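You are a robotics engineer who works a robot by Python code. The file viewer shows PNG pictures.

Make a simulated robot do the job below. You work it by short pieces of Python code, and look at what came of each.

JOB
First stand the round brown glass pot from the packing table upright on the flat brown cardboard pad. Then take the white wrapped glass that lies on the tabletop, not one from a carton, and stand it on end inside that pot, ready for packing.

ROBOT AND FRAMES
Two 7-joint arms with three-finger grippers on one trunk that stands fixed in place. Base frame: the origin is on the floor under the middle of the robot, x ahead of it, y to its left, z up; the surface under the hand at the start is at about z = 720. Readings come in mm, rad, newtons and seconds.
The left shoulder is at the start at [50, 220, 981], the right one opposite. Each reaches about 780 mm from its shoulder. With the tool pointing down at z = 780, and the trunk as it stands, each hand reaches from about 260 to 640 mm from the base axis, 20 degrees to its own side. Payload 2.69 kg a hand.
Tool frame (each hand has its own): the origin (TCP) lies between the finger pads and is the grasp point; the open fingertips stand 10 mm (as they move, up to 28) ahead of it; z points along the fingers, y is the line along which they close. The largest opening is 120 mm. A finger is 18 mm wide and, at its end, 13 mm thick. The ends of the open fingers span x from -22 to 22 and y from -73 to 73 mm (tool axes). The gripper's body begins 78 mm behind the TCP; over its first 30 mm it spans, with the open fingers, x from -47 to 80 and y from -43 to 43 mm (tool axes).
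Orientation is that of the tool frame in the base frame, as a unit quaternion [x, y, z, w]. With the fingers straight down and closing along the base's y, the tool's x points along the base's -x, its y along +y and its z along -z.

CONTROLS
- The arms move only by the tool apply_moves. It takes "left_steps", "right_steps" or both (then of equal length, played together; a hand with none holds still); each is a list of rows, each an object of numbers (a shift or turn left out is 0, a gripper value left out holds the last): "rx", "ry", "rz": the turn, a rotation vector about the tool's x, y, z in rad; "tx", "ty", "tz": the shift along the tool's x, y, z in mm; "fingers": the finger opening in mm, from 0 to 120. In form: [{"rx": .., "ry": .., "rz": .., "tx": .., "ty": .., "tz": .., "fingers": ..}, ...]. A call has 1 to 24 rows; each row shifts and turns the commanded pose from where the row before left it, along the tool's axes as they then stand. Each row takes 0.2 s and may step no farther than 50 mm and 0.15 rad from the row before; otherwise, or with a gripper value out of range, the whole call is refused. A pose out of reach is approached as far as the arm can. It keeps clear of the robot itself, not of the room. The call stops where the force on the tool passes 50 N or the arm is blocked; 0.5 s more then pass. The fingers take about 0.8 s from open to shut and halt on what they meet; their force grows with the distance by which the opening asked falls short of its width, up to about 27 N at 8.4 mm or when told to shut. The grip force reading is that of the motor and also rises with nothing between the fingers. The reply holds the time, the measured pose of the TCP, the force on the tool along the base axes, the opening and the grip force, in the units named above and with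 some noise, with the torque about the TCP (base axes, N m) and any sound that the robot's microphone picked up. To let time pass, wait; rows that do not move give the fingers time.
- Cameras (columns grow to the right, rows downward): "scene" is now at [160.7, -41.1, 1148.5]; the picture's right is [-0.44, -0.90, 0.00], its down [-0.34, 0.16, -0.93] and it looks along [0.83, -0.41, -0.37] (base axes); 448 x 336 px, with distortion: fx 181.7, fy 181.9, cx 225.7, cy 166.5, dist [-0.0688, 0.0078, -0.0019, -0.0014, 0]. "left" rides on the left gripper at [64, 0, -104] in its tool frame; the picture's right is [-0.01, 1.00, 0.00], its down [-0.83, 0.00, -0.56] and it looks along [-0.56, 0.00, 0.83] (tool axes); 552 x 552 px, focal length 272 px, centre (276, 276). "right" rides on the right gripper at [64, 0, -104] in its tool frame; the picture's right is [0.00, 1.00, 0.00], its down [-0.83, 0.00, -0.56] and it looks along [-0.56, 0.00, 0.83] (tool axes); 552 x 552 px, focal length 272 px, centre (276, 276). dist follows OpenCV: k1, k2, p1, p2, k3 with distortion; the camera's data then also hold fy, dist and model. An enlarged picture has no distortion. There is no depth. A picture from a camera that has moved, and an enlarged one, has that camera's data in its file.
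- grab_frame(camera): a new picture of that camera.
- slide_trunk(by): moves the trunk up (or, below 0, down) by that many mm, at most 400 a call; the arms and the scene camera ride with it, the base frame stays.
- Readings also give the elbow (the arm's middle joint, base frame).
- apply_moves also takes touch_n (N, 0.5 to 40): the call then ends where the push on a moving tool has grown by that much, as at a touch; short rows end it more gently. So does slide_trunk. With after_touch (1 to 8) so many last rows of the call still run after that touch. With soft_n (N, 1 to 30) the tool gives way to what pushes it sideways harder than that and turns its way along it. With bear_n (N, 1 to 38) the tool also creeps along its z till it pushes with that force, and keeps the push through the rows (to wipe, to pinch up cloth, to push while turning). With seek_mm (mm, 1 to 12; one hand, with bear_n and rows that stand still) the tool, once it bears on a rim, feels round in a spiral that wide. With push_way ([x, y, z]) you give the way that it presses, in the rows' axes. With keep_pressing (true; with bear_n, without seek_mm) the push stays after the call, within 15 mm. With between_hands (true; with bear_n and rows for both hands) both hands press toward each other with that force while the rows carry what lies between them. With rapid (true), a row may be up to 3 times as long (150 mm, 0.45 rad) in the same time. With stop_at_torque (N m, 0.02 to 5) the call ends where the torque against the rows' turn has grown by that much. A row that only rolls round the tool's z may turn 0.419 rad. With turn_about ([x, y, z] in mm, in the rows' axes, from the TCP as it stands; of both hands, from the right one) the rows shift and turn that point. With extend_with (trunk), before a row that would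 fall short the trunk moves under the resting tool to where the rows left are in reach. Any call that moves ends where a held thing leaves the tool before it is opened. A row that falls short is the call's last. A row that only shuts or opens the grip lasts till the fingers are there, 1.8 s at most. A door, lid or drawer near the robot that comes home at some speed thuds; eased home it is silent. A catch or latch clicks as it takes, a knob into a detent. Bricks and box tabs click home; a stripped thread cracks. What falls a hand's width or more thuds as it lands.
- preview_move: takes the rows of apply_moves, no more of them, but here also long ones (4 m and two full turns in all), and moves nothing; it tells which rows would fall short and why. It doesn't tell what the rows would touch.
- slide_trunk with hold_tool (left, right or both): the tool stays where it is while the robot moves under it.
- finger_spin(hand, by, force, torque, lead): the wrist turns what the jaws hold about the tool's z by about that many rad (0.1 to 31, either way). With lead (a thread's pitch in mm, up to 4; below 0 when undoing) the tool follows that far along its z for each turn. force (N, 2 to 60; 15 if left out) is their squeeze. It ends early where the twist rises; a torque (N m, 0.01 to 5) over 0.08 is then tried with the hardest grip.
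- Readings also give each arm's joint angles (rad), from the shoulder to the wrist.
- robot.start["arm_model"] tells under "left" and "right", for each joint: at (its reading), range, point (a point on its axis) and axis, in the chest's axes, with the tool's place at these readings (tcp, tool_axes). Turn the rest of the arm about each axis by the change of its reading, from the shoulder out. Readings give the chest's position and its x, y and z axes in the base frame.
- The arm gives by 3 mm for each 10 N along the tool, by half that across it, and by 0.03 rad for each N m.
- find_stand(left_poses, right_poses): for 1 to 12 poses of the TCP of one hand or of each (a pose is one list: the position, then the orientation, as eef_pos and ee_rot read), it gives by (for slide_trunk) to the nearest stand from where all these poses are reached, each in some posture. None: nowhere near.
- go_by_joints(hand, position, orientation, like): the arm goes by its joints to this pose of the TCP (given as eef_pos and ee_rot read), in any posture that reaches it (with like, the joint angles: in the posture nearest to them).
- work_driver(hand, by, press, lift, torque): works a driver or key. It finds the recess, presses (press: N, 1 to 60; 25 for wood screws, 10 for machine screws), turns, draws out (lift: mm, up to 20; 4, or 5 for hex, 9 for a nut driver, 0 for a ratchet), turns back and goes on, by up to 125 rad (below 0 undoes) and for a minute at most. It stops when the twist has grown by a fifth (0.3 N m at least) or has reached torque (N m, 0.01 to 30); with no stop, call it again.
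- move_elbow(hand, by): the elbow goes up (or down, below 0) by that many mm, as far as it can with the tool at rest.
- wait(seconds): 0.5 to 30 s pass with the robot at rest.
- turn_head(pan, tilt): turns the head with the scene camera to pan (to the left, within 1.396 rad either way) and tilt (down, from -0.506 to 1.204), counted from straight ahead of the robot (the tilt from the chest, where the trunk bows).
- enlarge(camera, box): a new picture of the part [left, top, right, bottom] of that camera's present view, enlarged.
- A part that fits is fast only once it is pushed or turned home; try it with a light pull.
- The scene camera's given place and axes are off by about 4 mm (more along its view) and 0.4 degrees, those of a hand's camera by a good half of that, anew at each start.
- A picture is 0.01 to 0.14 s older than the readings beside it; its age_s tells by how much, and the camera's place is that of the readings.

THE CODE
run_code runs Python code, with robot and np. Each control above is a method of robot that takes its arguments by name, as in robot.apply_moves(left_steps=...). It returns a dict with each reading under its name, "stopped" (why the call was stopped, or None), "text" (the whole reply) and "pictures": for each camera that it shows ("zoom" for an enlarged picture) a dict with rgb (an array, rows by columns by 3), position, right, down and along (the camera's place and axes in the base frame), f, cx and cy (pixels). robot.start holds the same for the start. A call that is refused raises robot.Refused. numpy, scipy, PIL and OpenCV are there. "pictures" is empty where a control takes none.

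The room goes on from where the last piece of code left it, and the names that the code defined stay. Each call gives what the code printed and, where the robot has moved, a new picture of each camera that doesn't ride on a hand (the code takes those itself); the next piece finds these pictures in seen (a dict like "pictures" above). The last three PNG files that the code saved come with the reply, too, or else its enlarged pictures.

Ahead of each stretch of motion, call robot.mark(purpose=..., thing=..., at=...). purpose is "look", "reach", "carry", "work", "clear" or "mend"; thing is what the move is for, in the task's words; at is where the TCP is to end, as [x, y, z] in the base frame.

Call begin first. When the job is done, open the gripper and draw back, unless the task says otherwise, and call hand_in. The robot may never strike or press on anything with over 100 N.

Request:
begin()

```text
The code runs in /workdir/runs/start0.
clock: 0.0
left_eef_pos: [279.1, -30.6, 1089.8]
left_ee_rot: [-0.001, 1.0, 0.0, 0.002]
left_contact_force: [-0.3, 0.4, -0.6]
left_ft_torque: [-0.01, -0.02, -0.03]
left_width: 120.1
left_gripper_force: 0.2
left_joint angles: [2.96, 0.087, 1.595, 1.349, -0.651, -1.833, 1.407]
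left_elbow: [218.0, 217.7, 1218.5]
right_eef_pos: [385.5, -409.6, 1061.9]
right_ee_rot: [0.0, 1.0, 0.0, -0.001]
right_contact_force: [0.0, -0.2, -0.4]
right_ft_torque: [0.01, -0.01, -0.03]
right_width: 120.1
right_gripper_force: 0.1
right_joint angles: [2.96, -0.159, -1.213, 1.243, 0.649, -1.749, -0.993]
right_elbow: [228.4, -202.2, 1213.5]
trunk travel left (down, up): [-352.0, 86.0]
chest position: [31.6, 0.6, 989.3]
chest axes: [[0.9025, 0.0002, -0.4307], [-0.0002, 1.0, 0.0], [0.4307, 0.0001, 0.9025]]
head pan, tilt: [-0.454, 0.382]
at 0 s; pictures: scene
```

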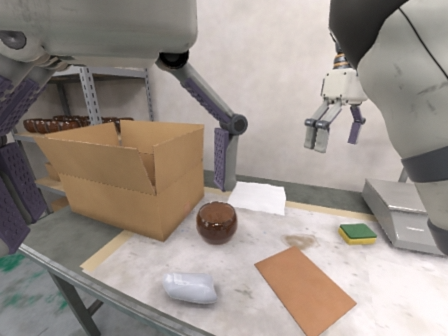

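```python
from PIL import Image
import json
print({k:(v if k not in('pictures','text') else None) for k,v in robot.start.items()})
def save(p,name,scale=1):
    im=Image.fromarray(np.asarray(p['rgb']).astype('uint8'))
    if scale!=1: im=im.resize((int(im.width*scale),int(im.height*scale)),Image.LANCZOS)
    im.save(name)
P={}
for c in ['scene','left','right']:
    r=robot.grab_frame(camera=c)
    p=r['pictures'][c]; P[c]=p
    print(c,{k:v for k,v in p.items() if k!='rgb'})
    save(p,c+'0.png',2 if c=='scene' else 1.5)
```

```text
{'stopped': None, 'text': None, 'clock': 0.0, 'left_eef_pos': [279.1, -30.6, 1089.8], 'left_ee_rot': [-0.001, 1.0, 0.0, 0.002], 'left_contact_force': [-0.3, 0.4, -0.6], 'left_ft_torque': [-0.01, -0.02, -0.03], 'left_width': 120.1, 'left_gripper_force': 0.2, 'left_joint angles': [2.96, 0.087, 1.595, 1.349, -0.651, -1.833, 1.407], 'left_elbow': [218.0, 217.7, 1218.5], 'right_eef_pos': [385.5, -409.6, 1061.9], 'right_ee_rot': [0.0, 1.0, 0.0, -0.001], 'right_contact_force': [0.0, -0.2, -0.4], 'right_ft_torque': [0.01, -0.01, -0.03], 'right_width': 120.1, 'right_gripper_force': 0.1, 'right_joint angles': [2.96, -0.159, -1.213, 1.243, 0.649, -1.749, -0.993], 'right_elbow': [228.4, -202.2, 1213.5], 'trunk travel left (down, up)': [-352.0, 86.0], 'chest position': [31.6, 0.6, 989.3], 'chest axes': [[0.9025, 0.0002, -0.4307], [-0.0002, 1.0, 0.0], [0.4307, 0.0001, 0.9025]], 'head pan, tilt': [-0.454, 0.382], 'pictures': None, 'arm_model': {'left': {'at': [2.96025, 0.08657, 1.5961, 1.34931, -0.65153, -1.83277, 1.40743], 'range': [[-1.15192, 2.96706], [-0.40143, 2.56563], [-2.56563, 2.56563], [0.03491, 2.51327], [-2.86234, 2.86234], [-2.00713, 2.00713], [-3.00197, 3.00197]], 'point': [[20.0, 154.2, 0.0], [20.0, 220.2, 0.0], [35.7, 227.8, 85.6], [72.1, 217.2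, 287.9], [79.7, 143.8, 340.4], [85.3, -30.3, 395.7], [109.1, -30.4, 346.1]], 'axis': [[0.0, -1.0, 0.0], [-0.9836, 0.0, 0.1804], [-0.1798, -0.0864, -0.9799], [0.9837, -0.0252, -0.1782], [-0.0305, 0.9527, -0.3025], [-0.8897, -0.1637, -0.4261], [-0.432, 0.0006, 0.9019]], 'slides': [False, False, False, False, False, False, False], 'tcp': [180.5, -30.5, 196.9], 'tool_axes': [[-0.9019, -0.0011, -0.432], [-0.0007, 1.0, -0.0011], [0.432, -0.0006, -0.9019]]}, 'right': {'at': [2.96008, -0.15935, -1.21388, 1.24285, 0.64909, -1.74917, -0.99362], 'range': [[-1.15192, 2.96706], [-0.40143, 2.56563], [-2.56563, 2.56563], [0.03491, 2.51327], [-2.86234, 2.86234], [-2.00713, 2.00713], [-3.00197, 3.00197]], 'point': [[20.0, -154.2, 0.0], [20.0, -220.2, 0.0], [35.6, -206.4, 84.8], [82.4, -200.2, 285.1], [118.9, -258.5, 344.1], [193.5, -409.2, 415.6], [217.3, -409.2, 366.0]], 'axis': [[0.0, -1.0, 0.0], [0.9836, 0.0, -0.1806], [0.1783, 0.1587, 0.9711], [0.9115, 0.345, -0.2238], [0.4082, -0.8247, 0.3915], [-0.7561, -0.5458, -0.3612], [0.431, 0.0, -0.9023]], 'slides': [False, False, False, False, False, False, False], 'tcp': [288.5, -409.2, 216.8], 'tool_axes': [[-0.9023, -0.0001, -0.431], [-0.0001, 1.0, 0.0], [0.431, 0.0, -0.9023]]}}}
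scene {'position': array([ 160.7,  -41.1, 1148.5]), 'right': array([-0.4375, -0.8992,  0.    ]), 'down': array([-0.3353,  0.1631, -0.9279]), 'along': array([ 0.8344, -0.4059, -0.3729]), 'f': 181.7, 'cx': 225.7, 'cy': 166.5, 'fy': 181.9, 'dist': array([-0.0688,  0.0078, -0.0019, -0.0014,  0.    ]), 'model': 'radial', 'age_s': 0.061}
left {'position': array([ 215.1,  -30.5, 1193.1]), 'right': array([0.0039, 1.    , 0.    ]), 'down': array([ 0.83  , -0.0033,  0.5578]), 'along': array([ 0.5578, -0.0021, -0.83  ]), 'f': 272.1, 'cx': 276.0, 'cy': 276.0, 'age_s': 0.074}
right {'position': array([ 321.8, -409.1, 1164. ]), 'right': array([-0.0052,  1.    ,  0.0016]), 'down': array([0.8303, 0.0034, 0.5572]), 'along': array([ 0.5572,  0.0042, -0.8303]), 'f': 272.1, 'cx': 276.0, 'cy': 276.0, 'age_s': 0.092}
at 0 s; pictures: scene0.png, left0.png, right0.png
```

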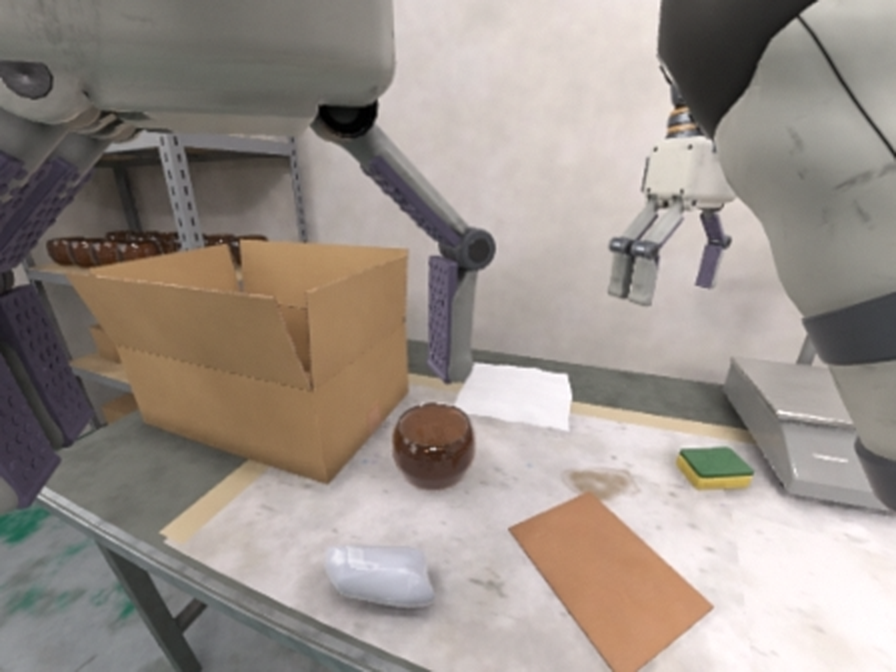

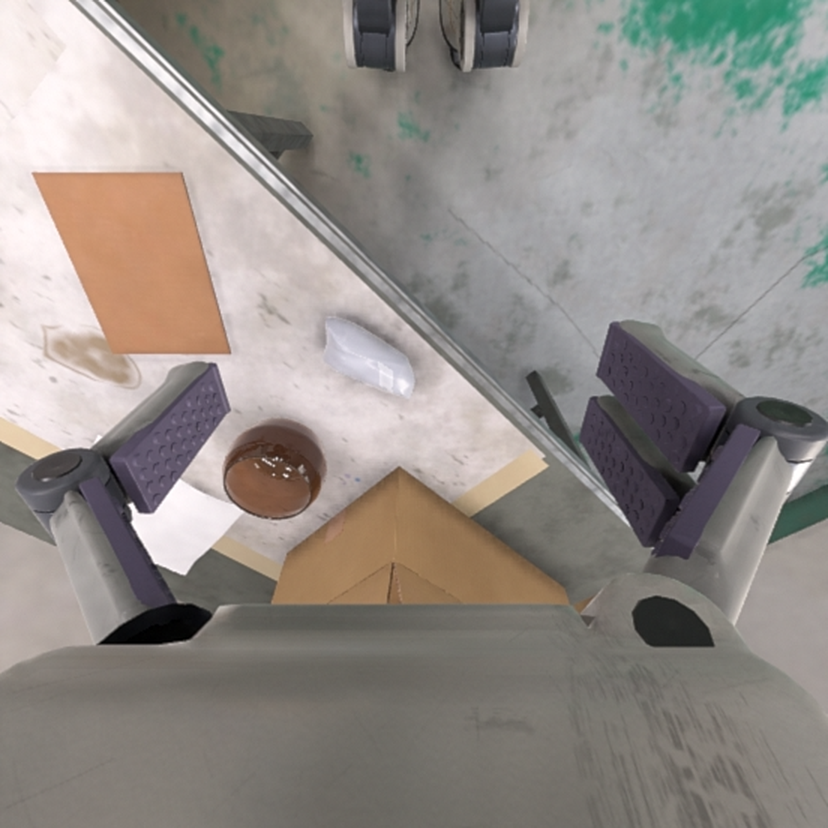

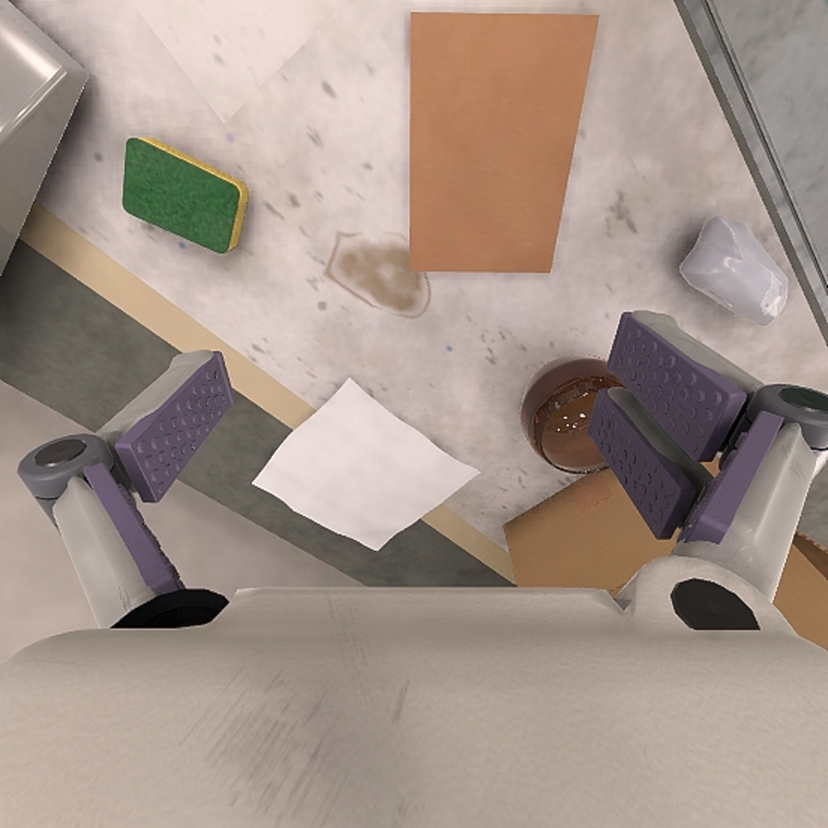

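```python
Z={}
def zoom(cam,box,name):
    r=robot.enlarge(camera=cam,box=box)
    p=r['pictures']['zoom']; Z[name]=p
    print(name,p['rgb'].shape,{k:v for k,v in p.items() if k!='rgb'})
    save(p,name+'.png',2 if p['rgb'].shape[1]<500 else 1.5)
    return p
zoom('scene',[185,188,250,253],'s_pot')
zoom('left',[135,268,230,363],'l_pot')
zoom('right',[335,225,435,325],'r_pot')
```

```text
s_pot (333, 448, 3) {'position': array([ 160.7,  -41.1, 1148.5]), 'right': array([-0.4375, -0.8992,  0.    ]), 'down': array([-0.3353,  0.1631, -0.9279]), 'along': array([ 0.8344, -0.4059, -0.3729]), 'f': 905.1, 'cx': 265.1, 'cy': -107.1, 'age_s': 0.061}
l_pot (552, 552, 3) {'position': array([ 215.1,  -30.5, 1193.1]), 'right': array([0.0039, 1.    , 0.    ]), 'down': array([ 0.83  , -0.0033,  0.5578]), 'along': array([ 0.5578, -0.0021, -0.83  ]), 'f': 1580.8, 'cx': 819.3, 'cy': 46.5, 'age_s': 0.074}
r_pot (552, 552, 3) {'position': array([ 321.8, -409.1, 1164. ]), 'right': array([-0.0052,  1.    ,  0.0016]), 'down': array([0.8303, 0.0034, 0.5572]), 'along': array([ 0.5572,  0.0042, -0.8303]), 'f': 1501.7, 'cx': -325.7, 'cy': 281.5, 'age_s': 0.092}
at 0 s; pictures: s_pot.png, l_pot.png, r_pot.png
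```

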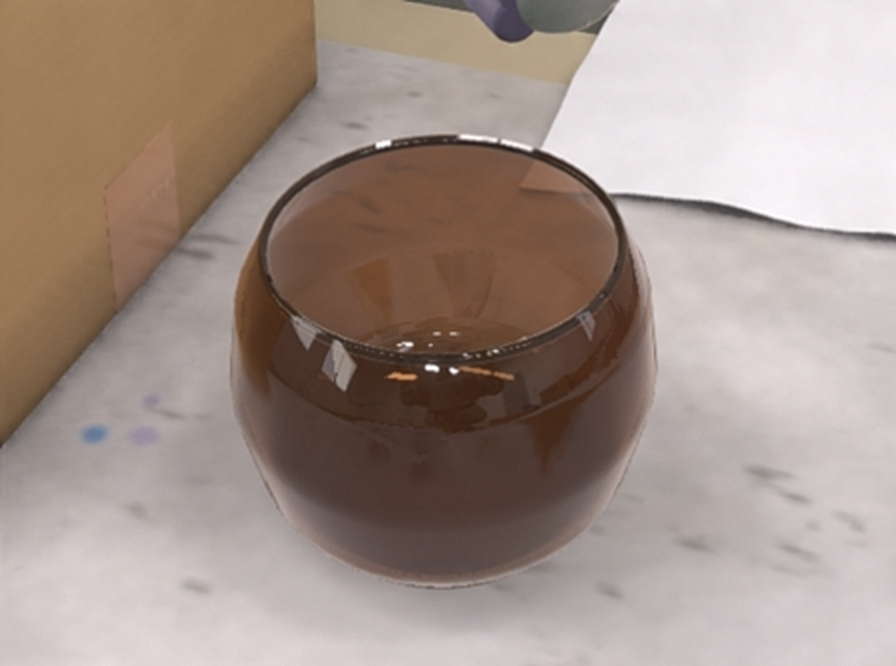

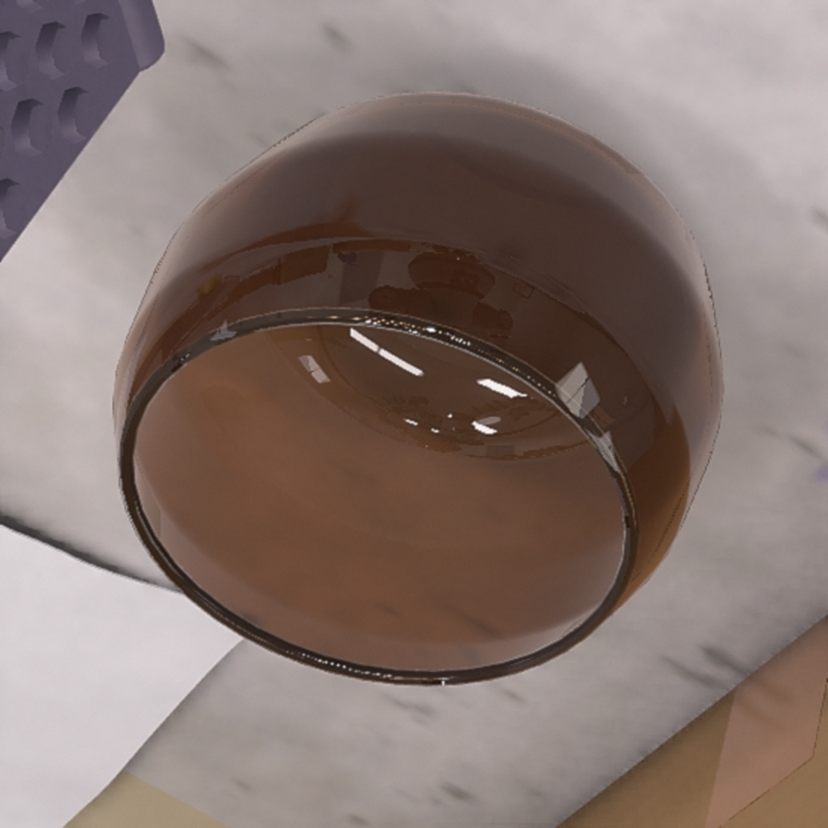

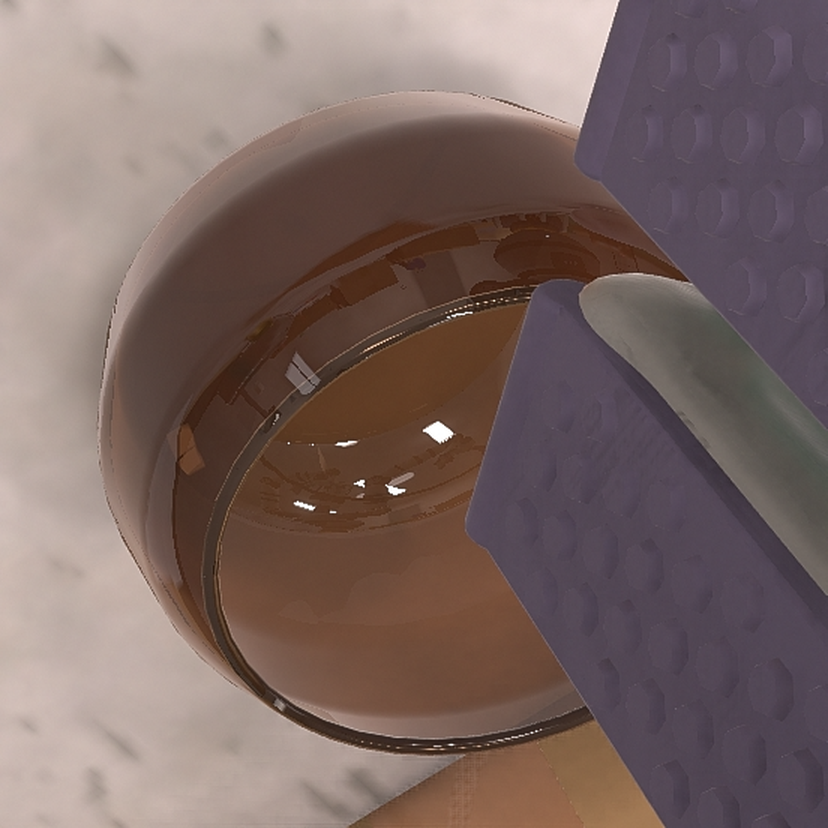

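```python
zoom('scene',[152,260,226,315],'s_gl')
zoom('left',[200,192,292,284],'l_gl')
zoom('right',[440,133,535,228],'r_gl')
```

```text
s_gl (333, 448, 3) {'position': array([ 160.7,  -41.1, 1148.5]), 'right': array([-0.4375, -0.8992,  0.    ]), 'down': array([-0.3353,  0.1631, -0.9279]), 'along': array([ 0.8344, -0.4059, -0.3729]), 'f': 963.8, 'cx': 429.8, 'cy': -506.5, 'age_s': 0.061}
l_gl (552, 552, 3) {'position': array([ 215.1,  -30.5, 1193.1]), 'right': array([0.0039, 1.    , 0.    ]), 'down': array([ 0.83  , -0.0033,  0.5578]), 'along': array([ 0.5578, -0.0021, -0.83  ]), 'f': 1632.3, 'cx': 456.0, 'cy': 504.0, 'age_s': 0.074}
r_gl (552, 552, 3) {'position': array([ 321.8, -409.1, 1164. ]), 'right': array([-0.0052,  1.    ,  0.0016]), 'down': array([0.8303, 0.0034, 0.5572]), 'along': array([ 0.5572,  0.0042, -0.8303]), 'f': 1580.8, 'cx': -952.9, 'cy': 830.9, 'age_s': 0.092}
at 0 s; pictures: s_gl.png, l_gl.png, r_gl.png
```

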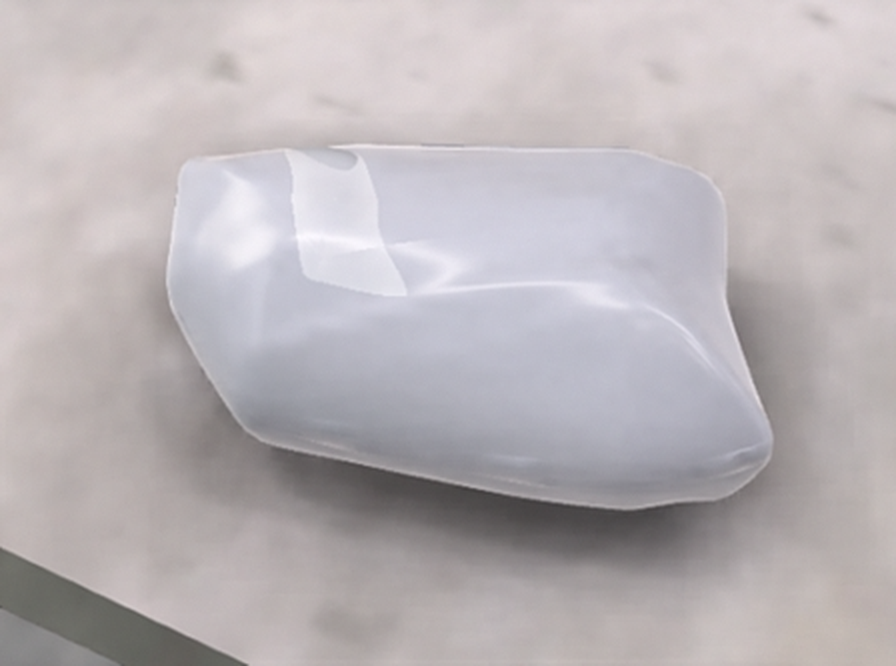

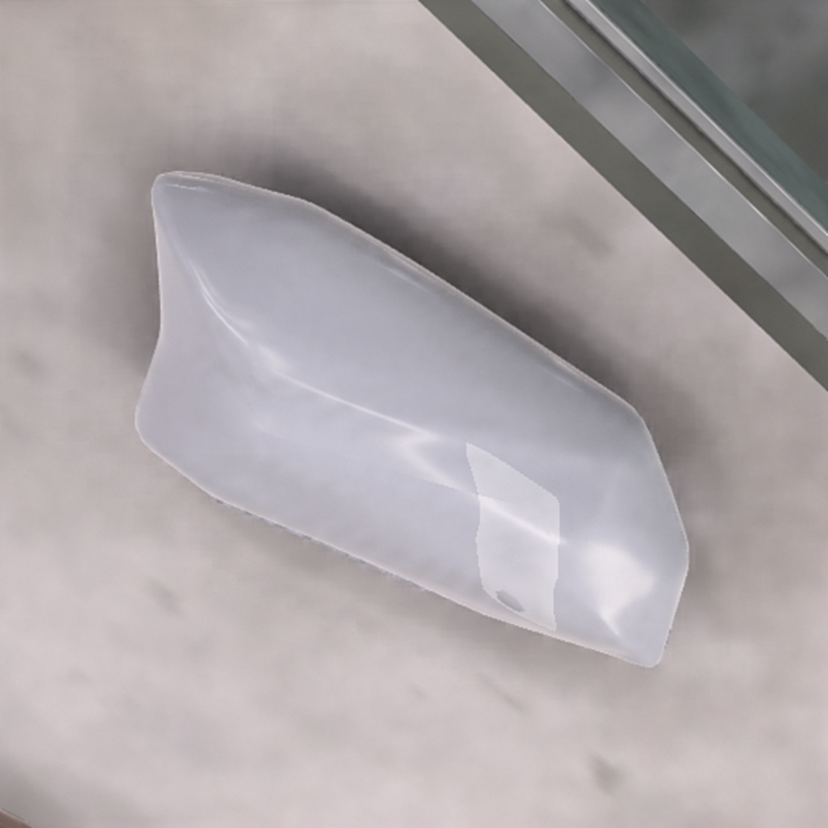

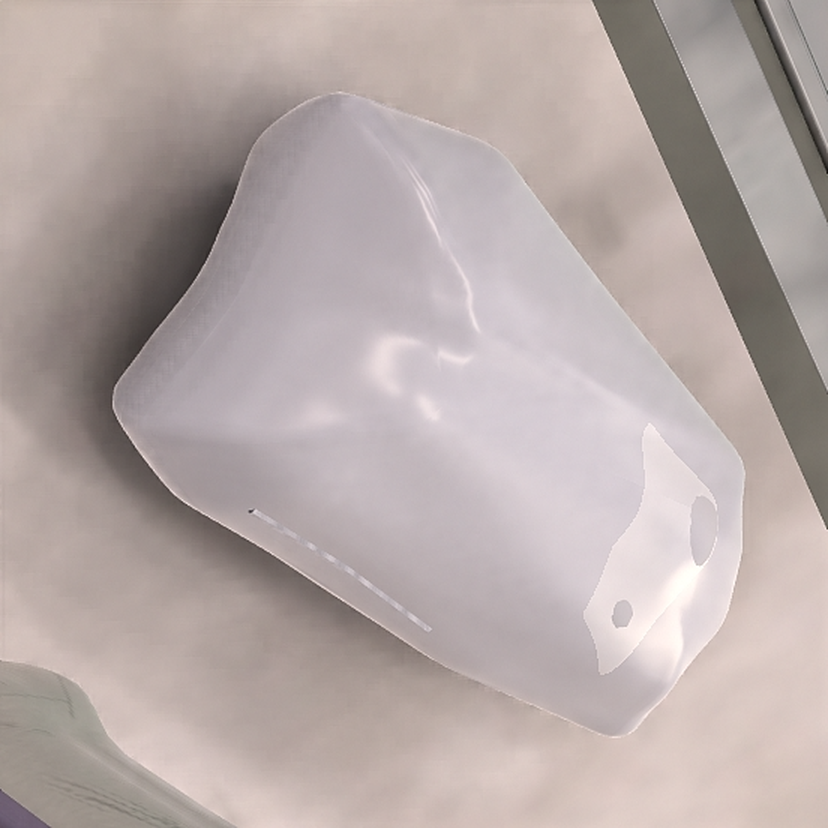

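```python
import cv2
from scipy.optimize import least_squares
from scipy.spatial.transform import Rotation as R
def ray(p,u,v):
    if 'dist' in p and p.get('dist') is not None:
        K=np.array([[p['f'],0,p['cx']],[0,p.get('fy',p['f']),p['cy']],[0,0,1]])
        x,y=cv2.undistortPoints(np.array([[[u,v]]],float),K,np.array(p['dist'],float))[0,0]
    else:
        x=(u-p['cx'])/p['f']; y=(v-p['cy'])/p['f']
    d=x*np.array(p['right'])+y*np.array(p['down'])+np.array(p['along'])
    return np.array(p['position'],float),d/np.linalg.norm(d)
def onz(p,u,v,z):
    o,d=ray(p,u,v); return o+d*(z-o[2])/d[2]
def proj(p,X):
    X=np.atleast_2d(X)-np.array(p['position'])
    x=X@p['right']/(X@p['along']); y=X@p['down']/(X@p['along'])
    if 'dist' in p and p.get('dist') is not None:
        k1,k2,p1,p2,k3=p['dist']; r2=x*x+y*y; s=1+k1*r2+k2*r2*r2+k3*r2**3
        x,y=x*s+2*p1*x*y+p2*(r2+2*x*x), y*s+p1*(r2+2*y*y)+2*p2*x*y
    return np.c_[x*p['f']+p['cx'],y*p.get('fy',p['f'])+p['cy']]
def tri(obs):
    A=np.zeros((3,3));b=np.zeros(3);rs=[]
    for p,u,v in obs:
        o,d=ray(p,u,v);M=np.eye(3)-np.outer(d,d);A+=M;b+=M@o;rs.append((o,M))
    X=np.linalg.solve(A,b)
    return X.round(1),[round(float(np.linalg.norm(M@(X-o))),1) for o,M in rs]
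np.set_printoptions(suppress=True,precision=3)
padL=[(33,172),(182,172),(230,353),(112,353)]
padR=[(411,12),(599,15),(551,272),(410,271)]
padS=[(713,607),(622,680),(509,529),(589,491)]
for a,b,c in zip(padL,padR,padS):
    print(tri([(P['left'],a[0]/1.5,a[1]/1.5),(P['right'],b[0]/1.5,b[1]/1.5)]),tri([(P['left'],a[0]/1.5,a[1]/1.5),(P['right'],b[0]/1.5,b[1]/1.5),(P['scene'],c[0]/2,c[1]/2)]))
# pot rim (outer edge)
rim={'s_pot':(2,[(258,250),(628,245),(443,134),(443,366),(300,177),(580,172),(300,322),(580,324)]),
'l_pot':(1.5,[(118,460),(637,535),(340,308),(430,686),(180,352),(520,358),(200,607),(570,645),(290,661)]),
'r_pot':(1.5,[(203,580),(440,754),(520,287),(300,385),(250,690),(570,728),(225,480),(400,323)])}
def res(q):
    out=[]
    for k,(s,pts) in rim.items():
        for u,v in pts:
            X=onz(Z[k],u/s,v/s,q[2]); out.append(np.hypot(X[0]-q[0],X[1]-q[1])-q[3])
    return out
f=least_squares(res,[560,-200,800,50]);print(f.x,np.round(f.fun,1))
```

```text
(array([ 239.2, -410.8,  720.9]), [1.2, 1.2]) (array([ 240.1, -410.4,  720.8]), [0.3, 2.1, 1.8])
(array([ 239.9, -262.3,  720.6]), [1.0, 1.0]) (array([ 241. , -262.4,  722.4]), [1.2, 1.9, 1.9])
(array([ 436.9, -263.2,  723.4]), [0.3, 0.3]) (array([ 437.1, -263. ,  723.5]), [0.1, 0.7, 0.6])
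(array([ 436.5, -412. ,  723.3]), [0.2, 0.2]) (array([ 437.4, -411.5,  722.8]), [0.8, 1.1, 1.8])
[ 581.46  -217.405  817.44    56.157] [-0.  -1.2  2.5  0.1  2.4 -0.9 -1.6 -0.9 -1.5 -0.1 -0.2  0.9 -1.6  0.9
 -0.5 -0.2  1.  -0.2 -1.8  1.6  1.7 -0.9 -2.1  1.   1.5]
at 0 s; pictures: none, as the robot has not moved
```

```python
from PIL import ImageDraw
def overlay(p,curves,name,s=1.5,pts=[]):
    im=Image.fromarray(np.asarray(p['rgb']).astype('uint8')); im=im.resize((int(im.width*s),int(im.height*s)),Image.LANCZOS)
    d=ImageDraw.Draw(im)
    for c,col in curves:
        uv=proj(p,c)*s; d.line([tuple(x) for x in uv],fill=col,width=1)
    for X,col in pts:
        u,v=proj(p,X)[0]*s; d.ellipse([u-3,v-3,u+3,v+3],outline=col)
    im.save(name)
def circ(x,y,z,r,n=90):
    t=np.linspace(0,2*np.pi,n); return np.c_[x+r*np.cos(t),y+r*np.sin(t),np.full(n,z)]
# separate fits at fixed z
for zz in (810,815,820):
  for k,(s,pts) in rim.items():
    g=least_squares(lambda q:[np.hypot(*(onz(Z[k],u/s,v/s,zz)[:2]-q[:2]))-q[2] for u,v in pts],[580,-217,55]);print(zz,k,g.x,np.abs(g.fun).max())
cen={}
for k,(s,pts) in rim.items():
    cen[k]=least_squares(lambda q:[np.hypot(*(onz(Z[k],u/s,v/s,816)[:2]-q[:2]))-q[2] for u,v in pts],[580,-217,55]).x
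sil={'s_pot':(2,[(258,235),(236,290),(230,370),(236,420),(276,505),(330,555),(400,584),(445,589),(520,573),(580,535),(610,500),(650,415),(658,360),(652,285),(630,232)]),
'l_pot':(1.5,[(114,400),(122,350),(165,250),(230,180),(320,117),(380,97),(430,92),(520,105),(600,145),(670,200),(705,270),(723,380),(715,450),(675,545),(620,608)]),
'r_pot':(1.5,[(235,685),(170,620),(112,510),(98,430),(112,310),(160,220),(230,155),(320,107),(420,90),(500,100),(575,125)])}
for k,(s,pts) in sil.items():
    pts=np.array(pts,float); dense=np.vstack([np.linspace(pts[i],pts[i+1],10) for i in range(len(pts)-1)])
    print(k,[(z,round(min(np.hypot(*(onz(Z[k],u/s,v/s,z)[:2]-cen[k][:2])) for u,v in dense),1)) for z in range(720,820,6)])
for k in rim:
    c=cen[k]; overlay(Z[k],[(circ(c[0],c[1],816,c[2]),'lime')],k+'_o.png',rim[k][0])
```

```text
810 s_pot [ 592.518 -221.215   57.52 ] 1.4115810910205013
810 l_pot [ 589.262 -220.465   57.128] 1.0413685757557332
810 r_pot [ 585.229 -213.925   57.2  ] 0.3078844168665924
815 s_pot [ 586.14  -218.554   56.67 ] 1.3907306873777898
815 l_pot [ 584.378 -217.986   56.383] 1.0277772291675902
815 r_pot [ 581.508 -216.682   56.392] 0.3035357463216144
820 s_pot [ 579.761 -215.894   55.821] 1.3698803424195773
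820 l_pot [ 579.495 -215.506   55.637] 1.0141859162181248
820 r_pot [ 577.787 -219.439   55.584] 0.29918711676684495
s_pot [(720, np.float64(41.1)), (726, np.float64(46.8)), (732, np.float64(51.9)), (738, np.float64(56.0)), (744, np.float64(58.6)), (750, np.float64(60.5)), (756, np.float64(62.5)), (762, np.float64(64.4)), (768, np.float64(65.4)), (774, np.float64(65.9)), (780, np.float64(65.6)), (786, np.float64(65.0)), (792, np.float64(64.3)), (798, np.float64(62.9)), (804, np.float64(60.8)), (810, np.float64(58.6)), (816, np.float64(56.5))]
l_pot [(720, np.float64(41.3)), (726, np.float64(46.0)), (732, np.float64(50.7)), (738, np.float64(55.3)), (744, np.float64(58.3)), (750, np.float64(60.0)), (756, np.float64(61.8)), (762, np.float64(63.3)), (768, np.float64(64.1)), (774, np.float64(65.0)), (780, np.float64(64.9)), (786, np.float64(64.3)), (792, np.float64(63.8)), (798, np.float64(62.8)), (804, np.float64(61.1)), (810, np.float64(59.0)), (816, np.float64(57.1))]
r_pot [(720, np.float64(44.7)), (726, np.float64(48.5)), (732, np.float64(52.2)), (738, np.float64(55.9)), (744, np.float64(58.6)), (750, np.float64(60.4)), (756, np.float64(62.2)), (762, np.float64(64.0)), (768, np.float64(65.0)), (774, np.float64(65.4)), (780, np.float64(64.9)), (786, np.float64(64.4)), (792, np.float64(64.0)), (798, np.float64(62.8)), (804, np.float64(61.1)), (810, np.float64(59.4)), (816, np.float64(57.8))]
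at 0 s; pictures: s_pot_o.png, l_pot_o.png, r_pot_o.png
```

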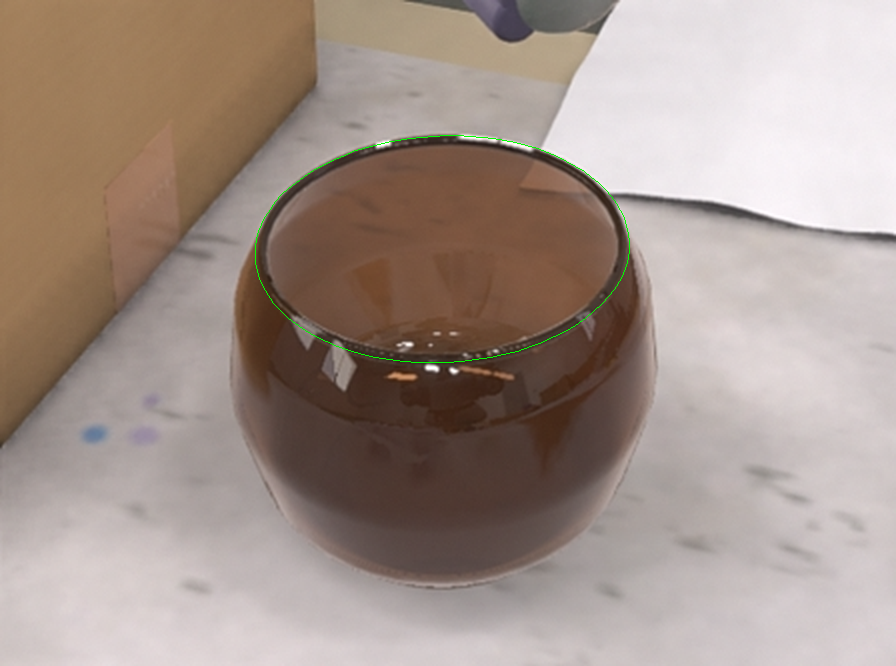

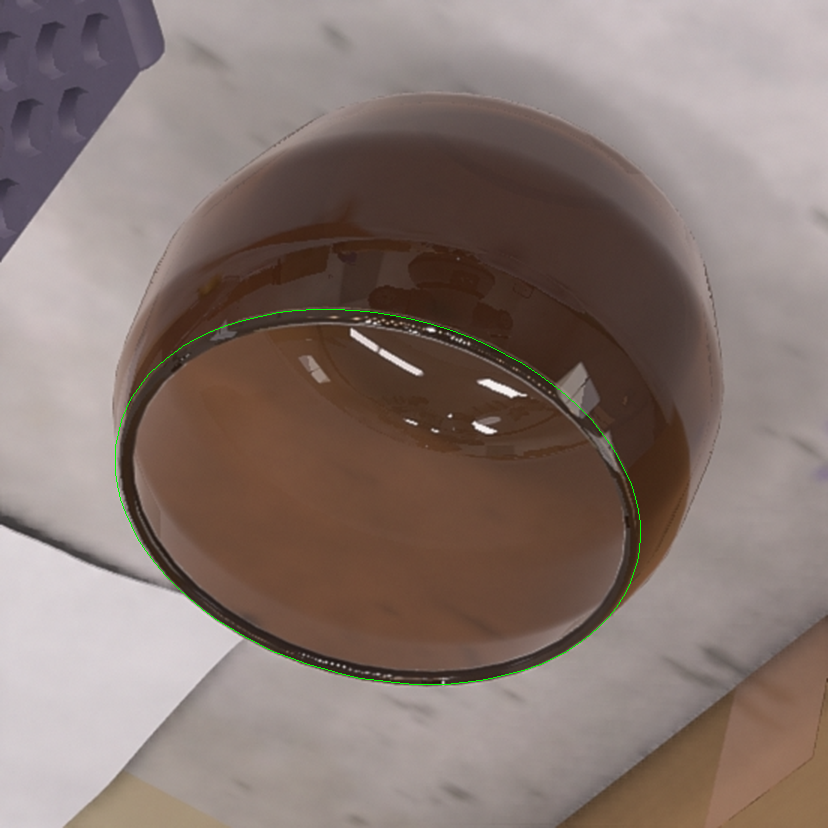

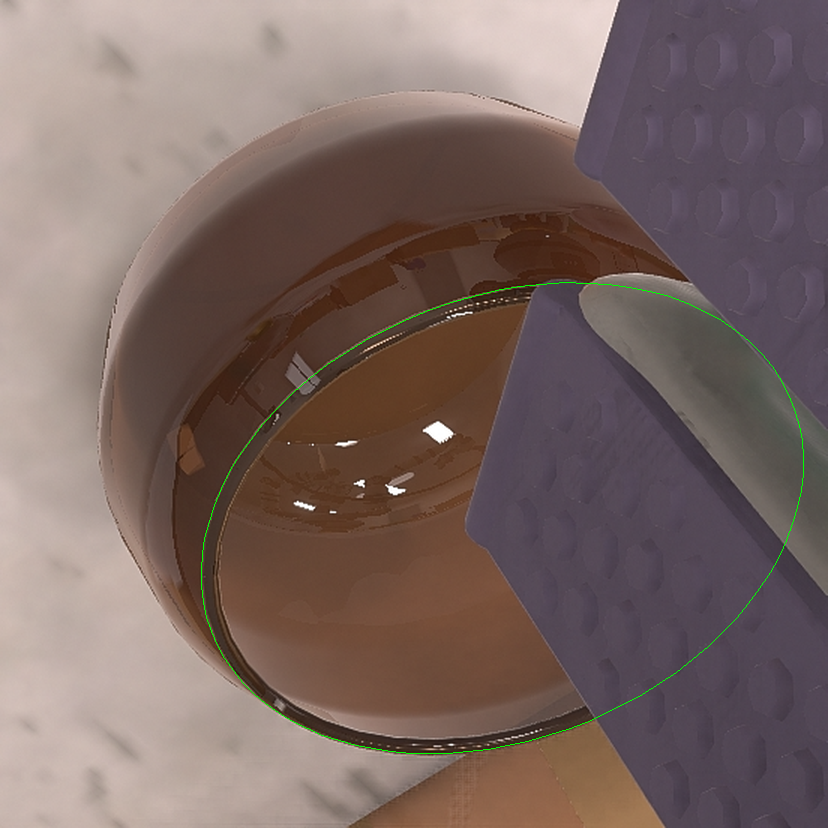

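```python
gs={'s_gl':(2,[(182,162),(285,149),(430,144),(635,151),(705,175),(724,200),(727,300),(745,370),(773,435),(768,465),(730,497),(635,510),(500,495),(270,445),(240,425),(175,315),(167,280)]),
'l_gl':(1.5,[(152,185),(163,172),(215,176),(310,201),(420,260),(620,395),(645,420),(688,545),(686,580),(662,660),(650,667),(500,622),(360,562),(215,498),(142,442),(135,420),(160,335)]),
'r_gl':(1.5,[(340,92),(490,142),(515,168),(738,455),(746,480),(738,570),(720,625),(635,730),(615,738),(440,664),(180,500),(115,415),(114,392),(205,265),(255,140),(300,105)])}
from matplotlib.path import Path
```

```text
Traceback (most recent call last):
  File "code6", line 5, in <module>
    from matplotlib.path import Path
ModuleNotFoundError: No module named 'matplotlib'
at 0 s; pictures: none, as the robot has not moved
```

```python
G=np.stack(np.meshgrid(np.arange(340,520,2.),np.arange(-200,20,2.),np.arange(720,800,2.),indexing='ij'),-1).reshape(-1,3)
ok=np.ones(len(G),bool)
for k,(s,pts) in gs.items():
    m=np.zeros((1000,1000),np.uint8); cv2.fillPoly(m,[np.array(pts,np.int32)],1)
    uv=np.clip((proj(Z[k],G)*s).round().astype(int),0,999); ok&=m[uv[:,1],uv[:,0]]>0
H=G[ok]; print(len(H),H.mean(0),H.min(0),H.max(0))
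c=H.mean(0); w,v=np.linalg.eigh(np.cov((H-c).T)); print(w,v)
# features
feat={'cornerA':[('s_gl',768,445),('l_gl',160,180),('r_gl',338,98)],
'cornerB':[('s_gl',715,190),('l_gl',140,425),('r_gl',118,405)],
'tape1':[('s_gl',406,295),('l_gl',467,444),('r_gl',650,424)],
'tape2':[('s_gl',305,275),('l_gl',558,497),('r_gl',712,492)],
'tapehole':[('s_gl',338,160),('l_gl',510,601),('r_gl',622,614)],
'tip':[('s_gl',186,165),('l_gl',654,661),('r_gl',620,733)],
'c3':[('s_gl',250,432),('l_gl',636,412),('r_gl',742,468)]}
for n,o in feat.items(): print(n,tri([(Z[k],u/gs[k][0],v/gs[k][0]) for k,u,v in o]))
ax=v[:,2].copy() if False else np.linalg.eigh(np.cov((H-c)[:,:2].T))[1][:,1]
ax=np.r_[ax*np.sign(ax[1]),0]; side=np.array([ax[1],-ax[0],0]); print(ax,np.degrees(np.arctan2(ax[1],ax[0])))
a=(H-c)@ax; b=(H-c)@side
for t in range(-66,70,8):
    m=np.abs(a-t)<2
    if m.any(): print(t,b[m].min().round(),b[m].max().round(),H[m,2].min(),H[m,2].max())
# carton
print('carton bottom corner',onz(P['scene'],327/2,483/2,720),onz(P['left'],400/1.5,466/1.5,720))
print('carton far bottom',onz(P['scene'],409/2,391/2,720),onz(P['left'],287/1.5,552/1.5,720),onz(P['right'],503/1.5,524/1.5,720))
print('carton left bottom',onz(P['scene'],145/2,423/2,720))
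print('top corner',tri([(P['scene'],312/2,390/2),(P['left'],394/1.5,562/1.5)]))
print('table edge',onz(P['left'],80/1.5,0,720),onz(P['left'],620/1.5,520/1.5,720))
print('sponge',onz(P['right'],185/1.5,195/1.5,745),'metal box',onz(P['right'],88/1.5,75/1.5,720))
```

```text
43908 [431.762 -87.259 753.351] [ 380. -140.  720.] [486. -32. 798.]
[ 174.655  362.362 1025.236] [[-0.793 -0.035 -0.608]
 [ 0.578  0.272 -0.77 ]
 [-0.192  0.962  0.195]]
cornerA (array([ 379.8, -129.2,  754.3]), [1.4, 0.5, 1.8])
cornerB (array([ 431.6, -140.9,  749.5]), [4.2, 1.5, 5.6])
tape1 (array([424.2, -72.6, 774.6]), [1.1, 0.6, 1.7])
tape2 (array([435.9, -55.9, 774.2]), [2.0, 0.6, 2.5])
tapehole (array([454.5, -65.9, 779.6]), [0.7, 1.8, 2.4])
tip (array([482.3, -38.1, 759.7]), [1.5, 0.4, 1.8])
c3 (array([430.6, -40.1, 753.8]), [2.9, 2.0, 4.9])
[0.613 0.79  0.   ] 52.206762279041
-66 -13.0 -13.0 752.0 756.0
-58 -21.0 1.0 732.0 788.0
-50 -23.0 13.0 726.0 798.0
-42 -26.0 33.0 720.0 798.0
-34 -28.0 34.0 720.0 798.0
-26 -28.0 33.0 720.0 798.0
-18 -29.0 31.0 720.0 798.0
-10 -29.0 30.0 720.0 798.0
-2 -30.0 29.0 720.0 798.0
6 -29.0 27.0 720.0 798.0
14 -29.0 25.0 720.0 798.0
22 -29.0 23.0 720.0 796.0
30 -30.0 22.0 720.0 792.0
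38 -29.0 20.0 720.0 786.0
46 -25.0 19.0 720.0 780.0
54 -20.0 16.0 720.0 774.0
62 -12.0 14.0 720.0 766.0
carton bottom corner [635.037 -54.146 720.   ] [628.654 -53.454 720.   ]
carton far bottom [ 844.478 -266.822  720.   ] [ 832.635 -262.385  720.   ] [ 831.153 -263.334  720.   ]
carton left bottom [949.352 261.446 720.   ]
top corner (array([620.5, -55.7, 896.8]), [0.5, 0.5])
table edge [ 117.725 -307.446  720.   ] [750.479 315.975 720.   ]
sponge [ 364.289 -616.229  745.   ] metal box [ 277.799 -682.609  720.   ]
at 0 s; pictures: none, as the robot has not moved
```

```python
st=robot.start
def pose(r,h='right'): return np.array(r[h+'_eef_pos'],float),R.from_quat(r[h+'_ee_rot'])
p0,R0=pose(st)
def ony(p,u,v,y,p0,R0):
    o,d=ray(p,u,v); o=R0.inv().apply(o-p0); d=R0.inv().apply(d); return (o+d*(y-o[1])/d[1]).round(1)
print('single',[ony(P['right'],u/1.5,v/1.5,-60,p0,R0) for u,v in [(221,352),(234,400),(157,502),(133,447)]])
print('pair1',[ony(P['right'],u/1.5,v/1.5,60,p0,R0) for u,v in [(624,312),(607,368),(692,460),(722,398)]])
print('pair2',[ony(P['right'],u/1.5,v/1.5,60,p0,R0) for u,v in [(598,392),(587,432),(657,538),(676,497)]])
# arm model
AM=st['arm_model']
def fk(q,h='right',r=None):
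    r=r or st; m=AM[h]; T=np.eye(4); pts=[]
    for i in range(7):
        a=np.array(m['axis'][i]);a/=np.linalg.norm(a);pt=np.array(m['point'][i])
        pts.append(T[:3,:3]@pt+T[:3,3])
        Ri=R.from_rotvec(a*(q[i]-m['at'][i])).as_matrix();Ti=np.eye(4);Ti[:3,:3]=Ri;Ti[:3,3]=pt-Ri@pt;T=T@Ti
    C=np.array(r['chest axes']).T;c0=np.array(r['chest position'])
    return c0+C@(T[:3,:3]@np.array(m['tcp'])+T[:3,3]),R.from_matrix(C@T[:3,:3]@np.array(m['tool_axes']).T),np.array([c0+C@x for x in pts])
a,b,c_=fk(st['right_joint angles']);print(a,b.as_quat(),c_)
def Rzx(z,x):
    z=np.array(z,float);z/=np.linalg.norm(z);x=np.array(x,float);x-=z*(x@z);x/=np.linalg.norm(x);return R.from_matrix(np.c_[x,np.cross(z,x),z])
def rows_from(p,Rr,poses):
    rows=[]
    for q in poses:
        t=Rr.inv().apply(q[0]-p);rv=(Rr.inv()*q[1]).as_rotvec()
        d=dict(zip(['tx','ty','tz','rx','ry','rz'],[float(x) for x in np.r_[t,rv]]))
        if len(q)>2 and q[2] is not None:d['fingers']=float(q[2])
        rows.append(d);p,Rr=q[0],q[1]
    return rows
tl=np.radians(15)
Rpot=Rzx([0,-np.sin(tl),-np.cos(tl)],[-1,0,0])
g=np.array([581,-275,808.])
print(robot.preview_move(right_steps=rows_from(p0,R0,[(g-70*Rpot.apply([0,0,1]),Rpot),(g,Rpot),(g+[0,0,50],Rpot),(np.array([338,-395,860.]),Rpot),(np.array([338,-395,810.]),Rpot)]))['text'])
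```

```text
single [array([  7.8, -60. ,  16. ]), array([ -9.9, -60. ,  15.6]), array([ -7.8, -60. , -33.2]), array([  8.2, -60. , -32.5])]
pair1 [array([23.8, 60. ,  9.2]), array([ 6.1, 60. ,  9.3]), array([  7.6,  60. , -35.6]), array([ 22.9,  60. , -35.3])]
pair2 [array([-3.1, 60. , 10.3]), array([-18.5,  60. ,   9.7]), array([-16.1,  60. , -36.7]), array([ -2.7,  60. , -36.2])]
[ 385.518 -408.456 1060.451] [-0.  1.  0.  0.] [[  49.681 -153.596  980.686]
 [  49.694 -219.596  980.686]
 [ 100.302 -205.815 1050.499]
 [ 228.839 -199.649 1211.09 ]
 [ 287.237 -257.945 1248.548]
 [ 385.46  -408.612 1280.784]
 [ 385.562 -408.573 1225.769]]
right hand would fall short: row 1 (row 1: the arm would meet the other arm; short by 167.0 mm and 0.14 rad; another posture of the arm reaches the last pose; with extend_with the robot looks for a place from which the rows are in reach)
at 0 s; pictures: scene
```

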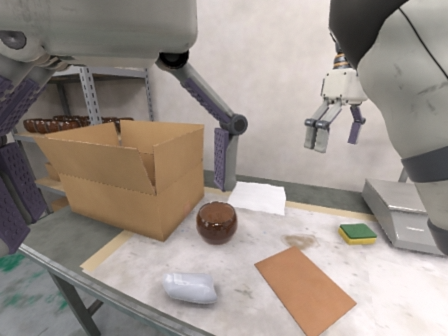

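```python
POT=np.array([581,-217.,0]);PAD=np.array([338,-337.,0])
def potgrasp(yaw,tl=np.radians(15),rad=58,z=808):
    Y=R.from_euler('z',yaw,degrees=True)
    Rg=Y*Rzx([0,-np.sin(tl),-np.cos(tl)],[-1,0,0]); off=Y.apply([0,-rad,z]); return Rg,off
for yaw in (-90,-60,-45,-30,-15,0,20):
    Rg,off=potgrasp(yaw); g=POT+off; pre=g-70*Rg.apply([0,0,1])
    seq=[(pre,Rg),(g,Rg),(g+[0,0,50],Rg),(PAD+off+[0,0,50],Rg),(PAD+off+[0,0,3],Rg)]
    print(yaw,robot.preview_move(right_steps=rows_from(p0,R0,seq))['text'])
    mid=(np.array([500,-370,920.]),R0*R.from_rotvec((R0.inv()*Rg).as_rotvec()*.6))
    print('   via',robot.preview_move(right_steps=rows_from(p0,R0,[mid]+seq))['text'])
r=robot.preview_move(right_steps=rows_from(p0,R0,[mid]));print(r.keys(),{k:v for k,v in r.items() if k!='pictures'})
```

```text
-90 right hand would fall short: row 1 (row 1: the arm would meet the other arm; short by 226.0 mm and 1.152 rad; another posture of the arm reaches the last pose; with extend_with the robot looks for a place from which the rows are in reach)
   via right hand would fall short: row 5, 6 (row 5: the arm would meet the other arm; short by 270.0 mm and 0.0 rad; another posture of the arm reaches the last pose; with extend_with the robot looks for a place from which the rows are in reach)
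-60 right hand would fall short: row 1 (row 1: the arm would meet the other arm; short by 189.0 mm and 0.681 rad; another posture of the arm reaches the last pose; with extend_with the robot looks for a place from which the rows are in reach)
   via right hand would fall short: row 3 (row 3: the arm would meet the robot's body; short by 9.0 mm and 0.0 rad; another posture of the arm reaches the last pose; with extend_with the robot looks for a place from which the rows are in reach)
-45 right hand would fall short: row 1 (row 1: the arm would meet the other arm; short by 198.0 mm and 0.559 rad; another posture of the arm reaches the last pose; with extend_with the robot looks for a place from which the rows are in reach)
   via right hand would fall short: row 3 (row 3: the arm would meet the robot's body; short by 33.0 mm and 0.0 rad; another posture of the arm reaches the last pose; with extend_with the robot looks for a place from which the rows are in reach)
-30 right hand would fall short: row 1 (row 1: the arm would meet the other arm; short by 193.0 mm and 0.367 rad; another posture of the arm reaches the last pose; with extend_with the robot looks for a place from which the rows are in reach)
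   via right hand would fall short: row 2, 3, 4, 5, 6 (row 2: the arm would meet the other arm; short by 100.0 mm and 0.175 rad; another posture of the arm reaches the last pose; with extend_with the robot looks for a place from which the rows are in reach)
-15 right hand would fall short: row 1 (row 1: the arm would meet the other arm; short by 163.0 mm and 0.192 rad; another posture of the arm reaches the last pose; with extend_with the robot looks for a place from which the rows are in reach)
   via right hand would fall short: row 2 (row 2: the arm would meet the other arm; short by 136.0 mm and 0.14 rad; another posture of the arm reaches the last pose; with extend_with the robot looks for a place from which the rows are in reach)
0 right hand would fall short: row 1 (row 1: the arm would meet the other arm; short by 167.0 mm and 0.14 rad; another posture of the arm reaches the last pose; with extend_with the robot looks for a place from which the rows are in reach)
   via right hand would fall short: row 2 (row 2: the arm would meet the other arm; short by 148.0 mm and 0.105 rad; another posture of the arm reaches the last pose; with extend_with the robot looks for a place from which the rows are in reach)
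20 right hand would fall short: row 1, 4 (row 1: the arm would meet the other arm; short by 127.0 mm and 0.175 rad; another posture of the arm reaches the last pose; with extend_with the robot looks for a place from which the rows are in reach)
   via right hand would fall short: row 5 (row 5: the arm would meet the other arm; short by 66.0 mm and 0.0 rad; another posture of the arm reaches the last pose; with extend_with the robot looks for a place from which the rows are in reach)
dict_keys(['stopped', 'text', 'every row is in reach', 'pictures']) {'stopped': None, 'text': 'every row is in reach', 'every row is in reach': ''}
at 0 s; pictures: scene
```

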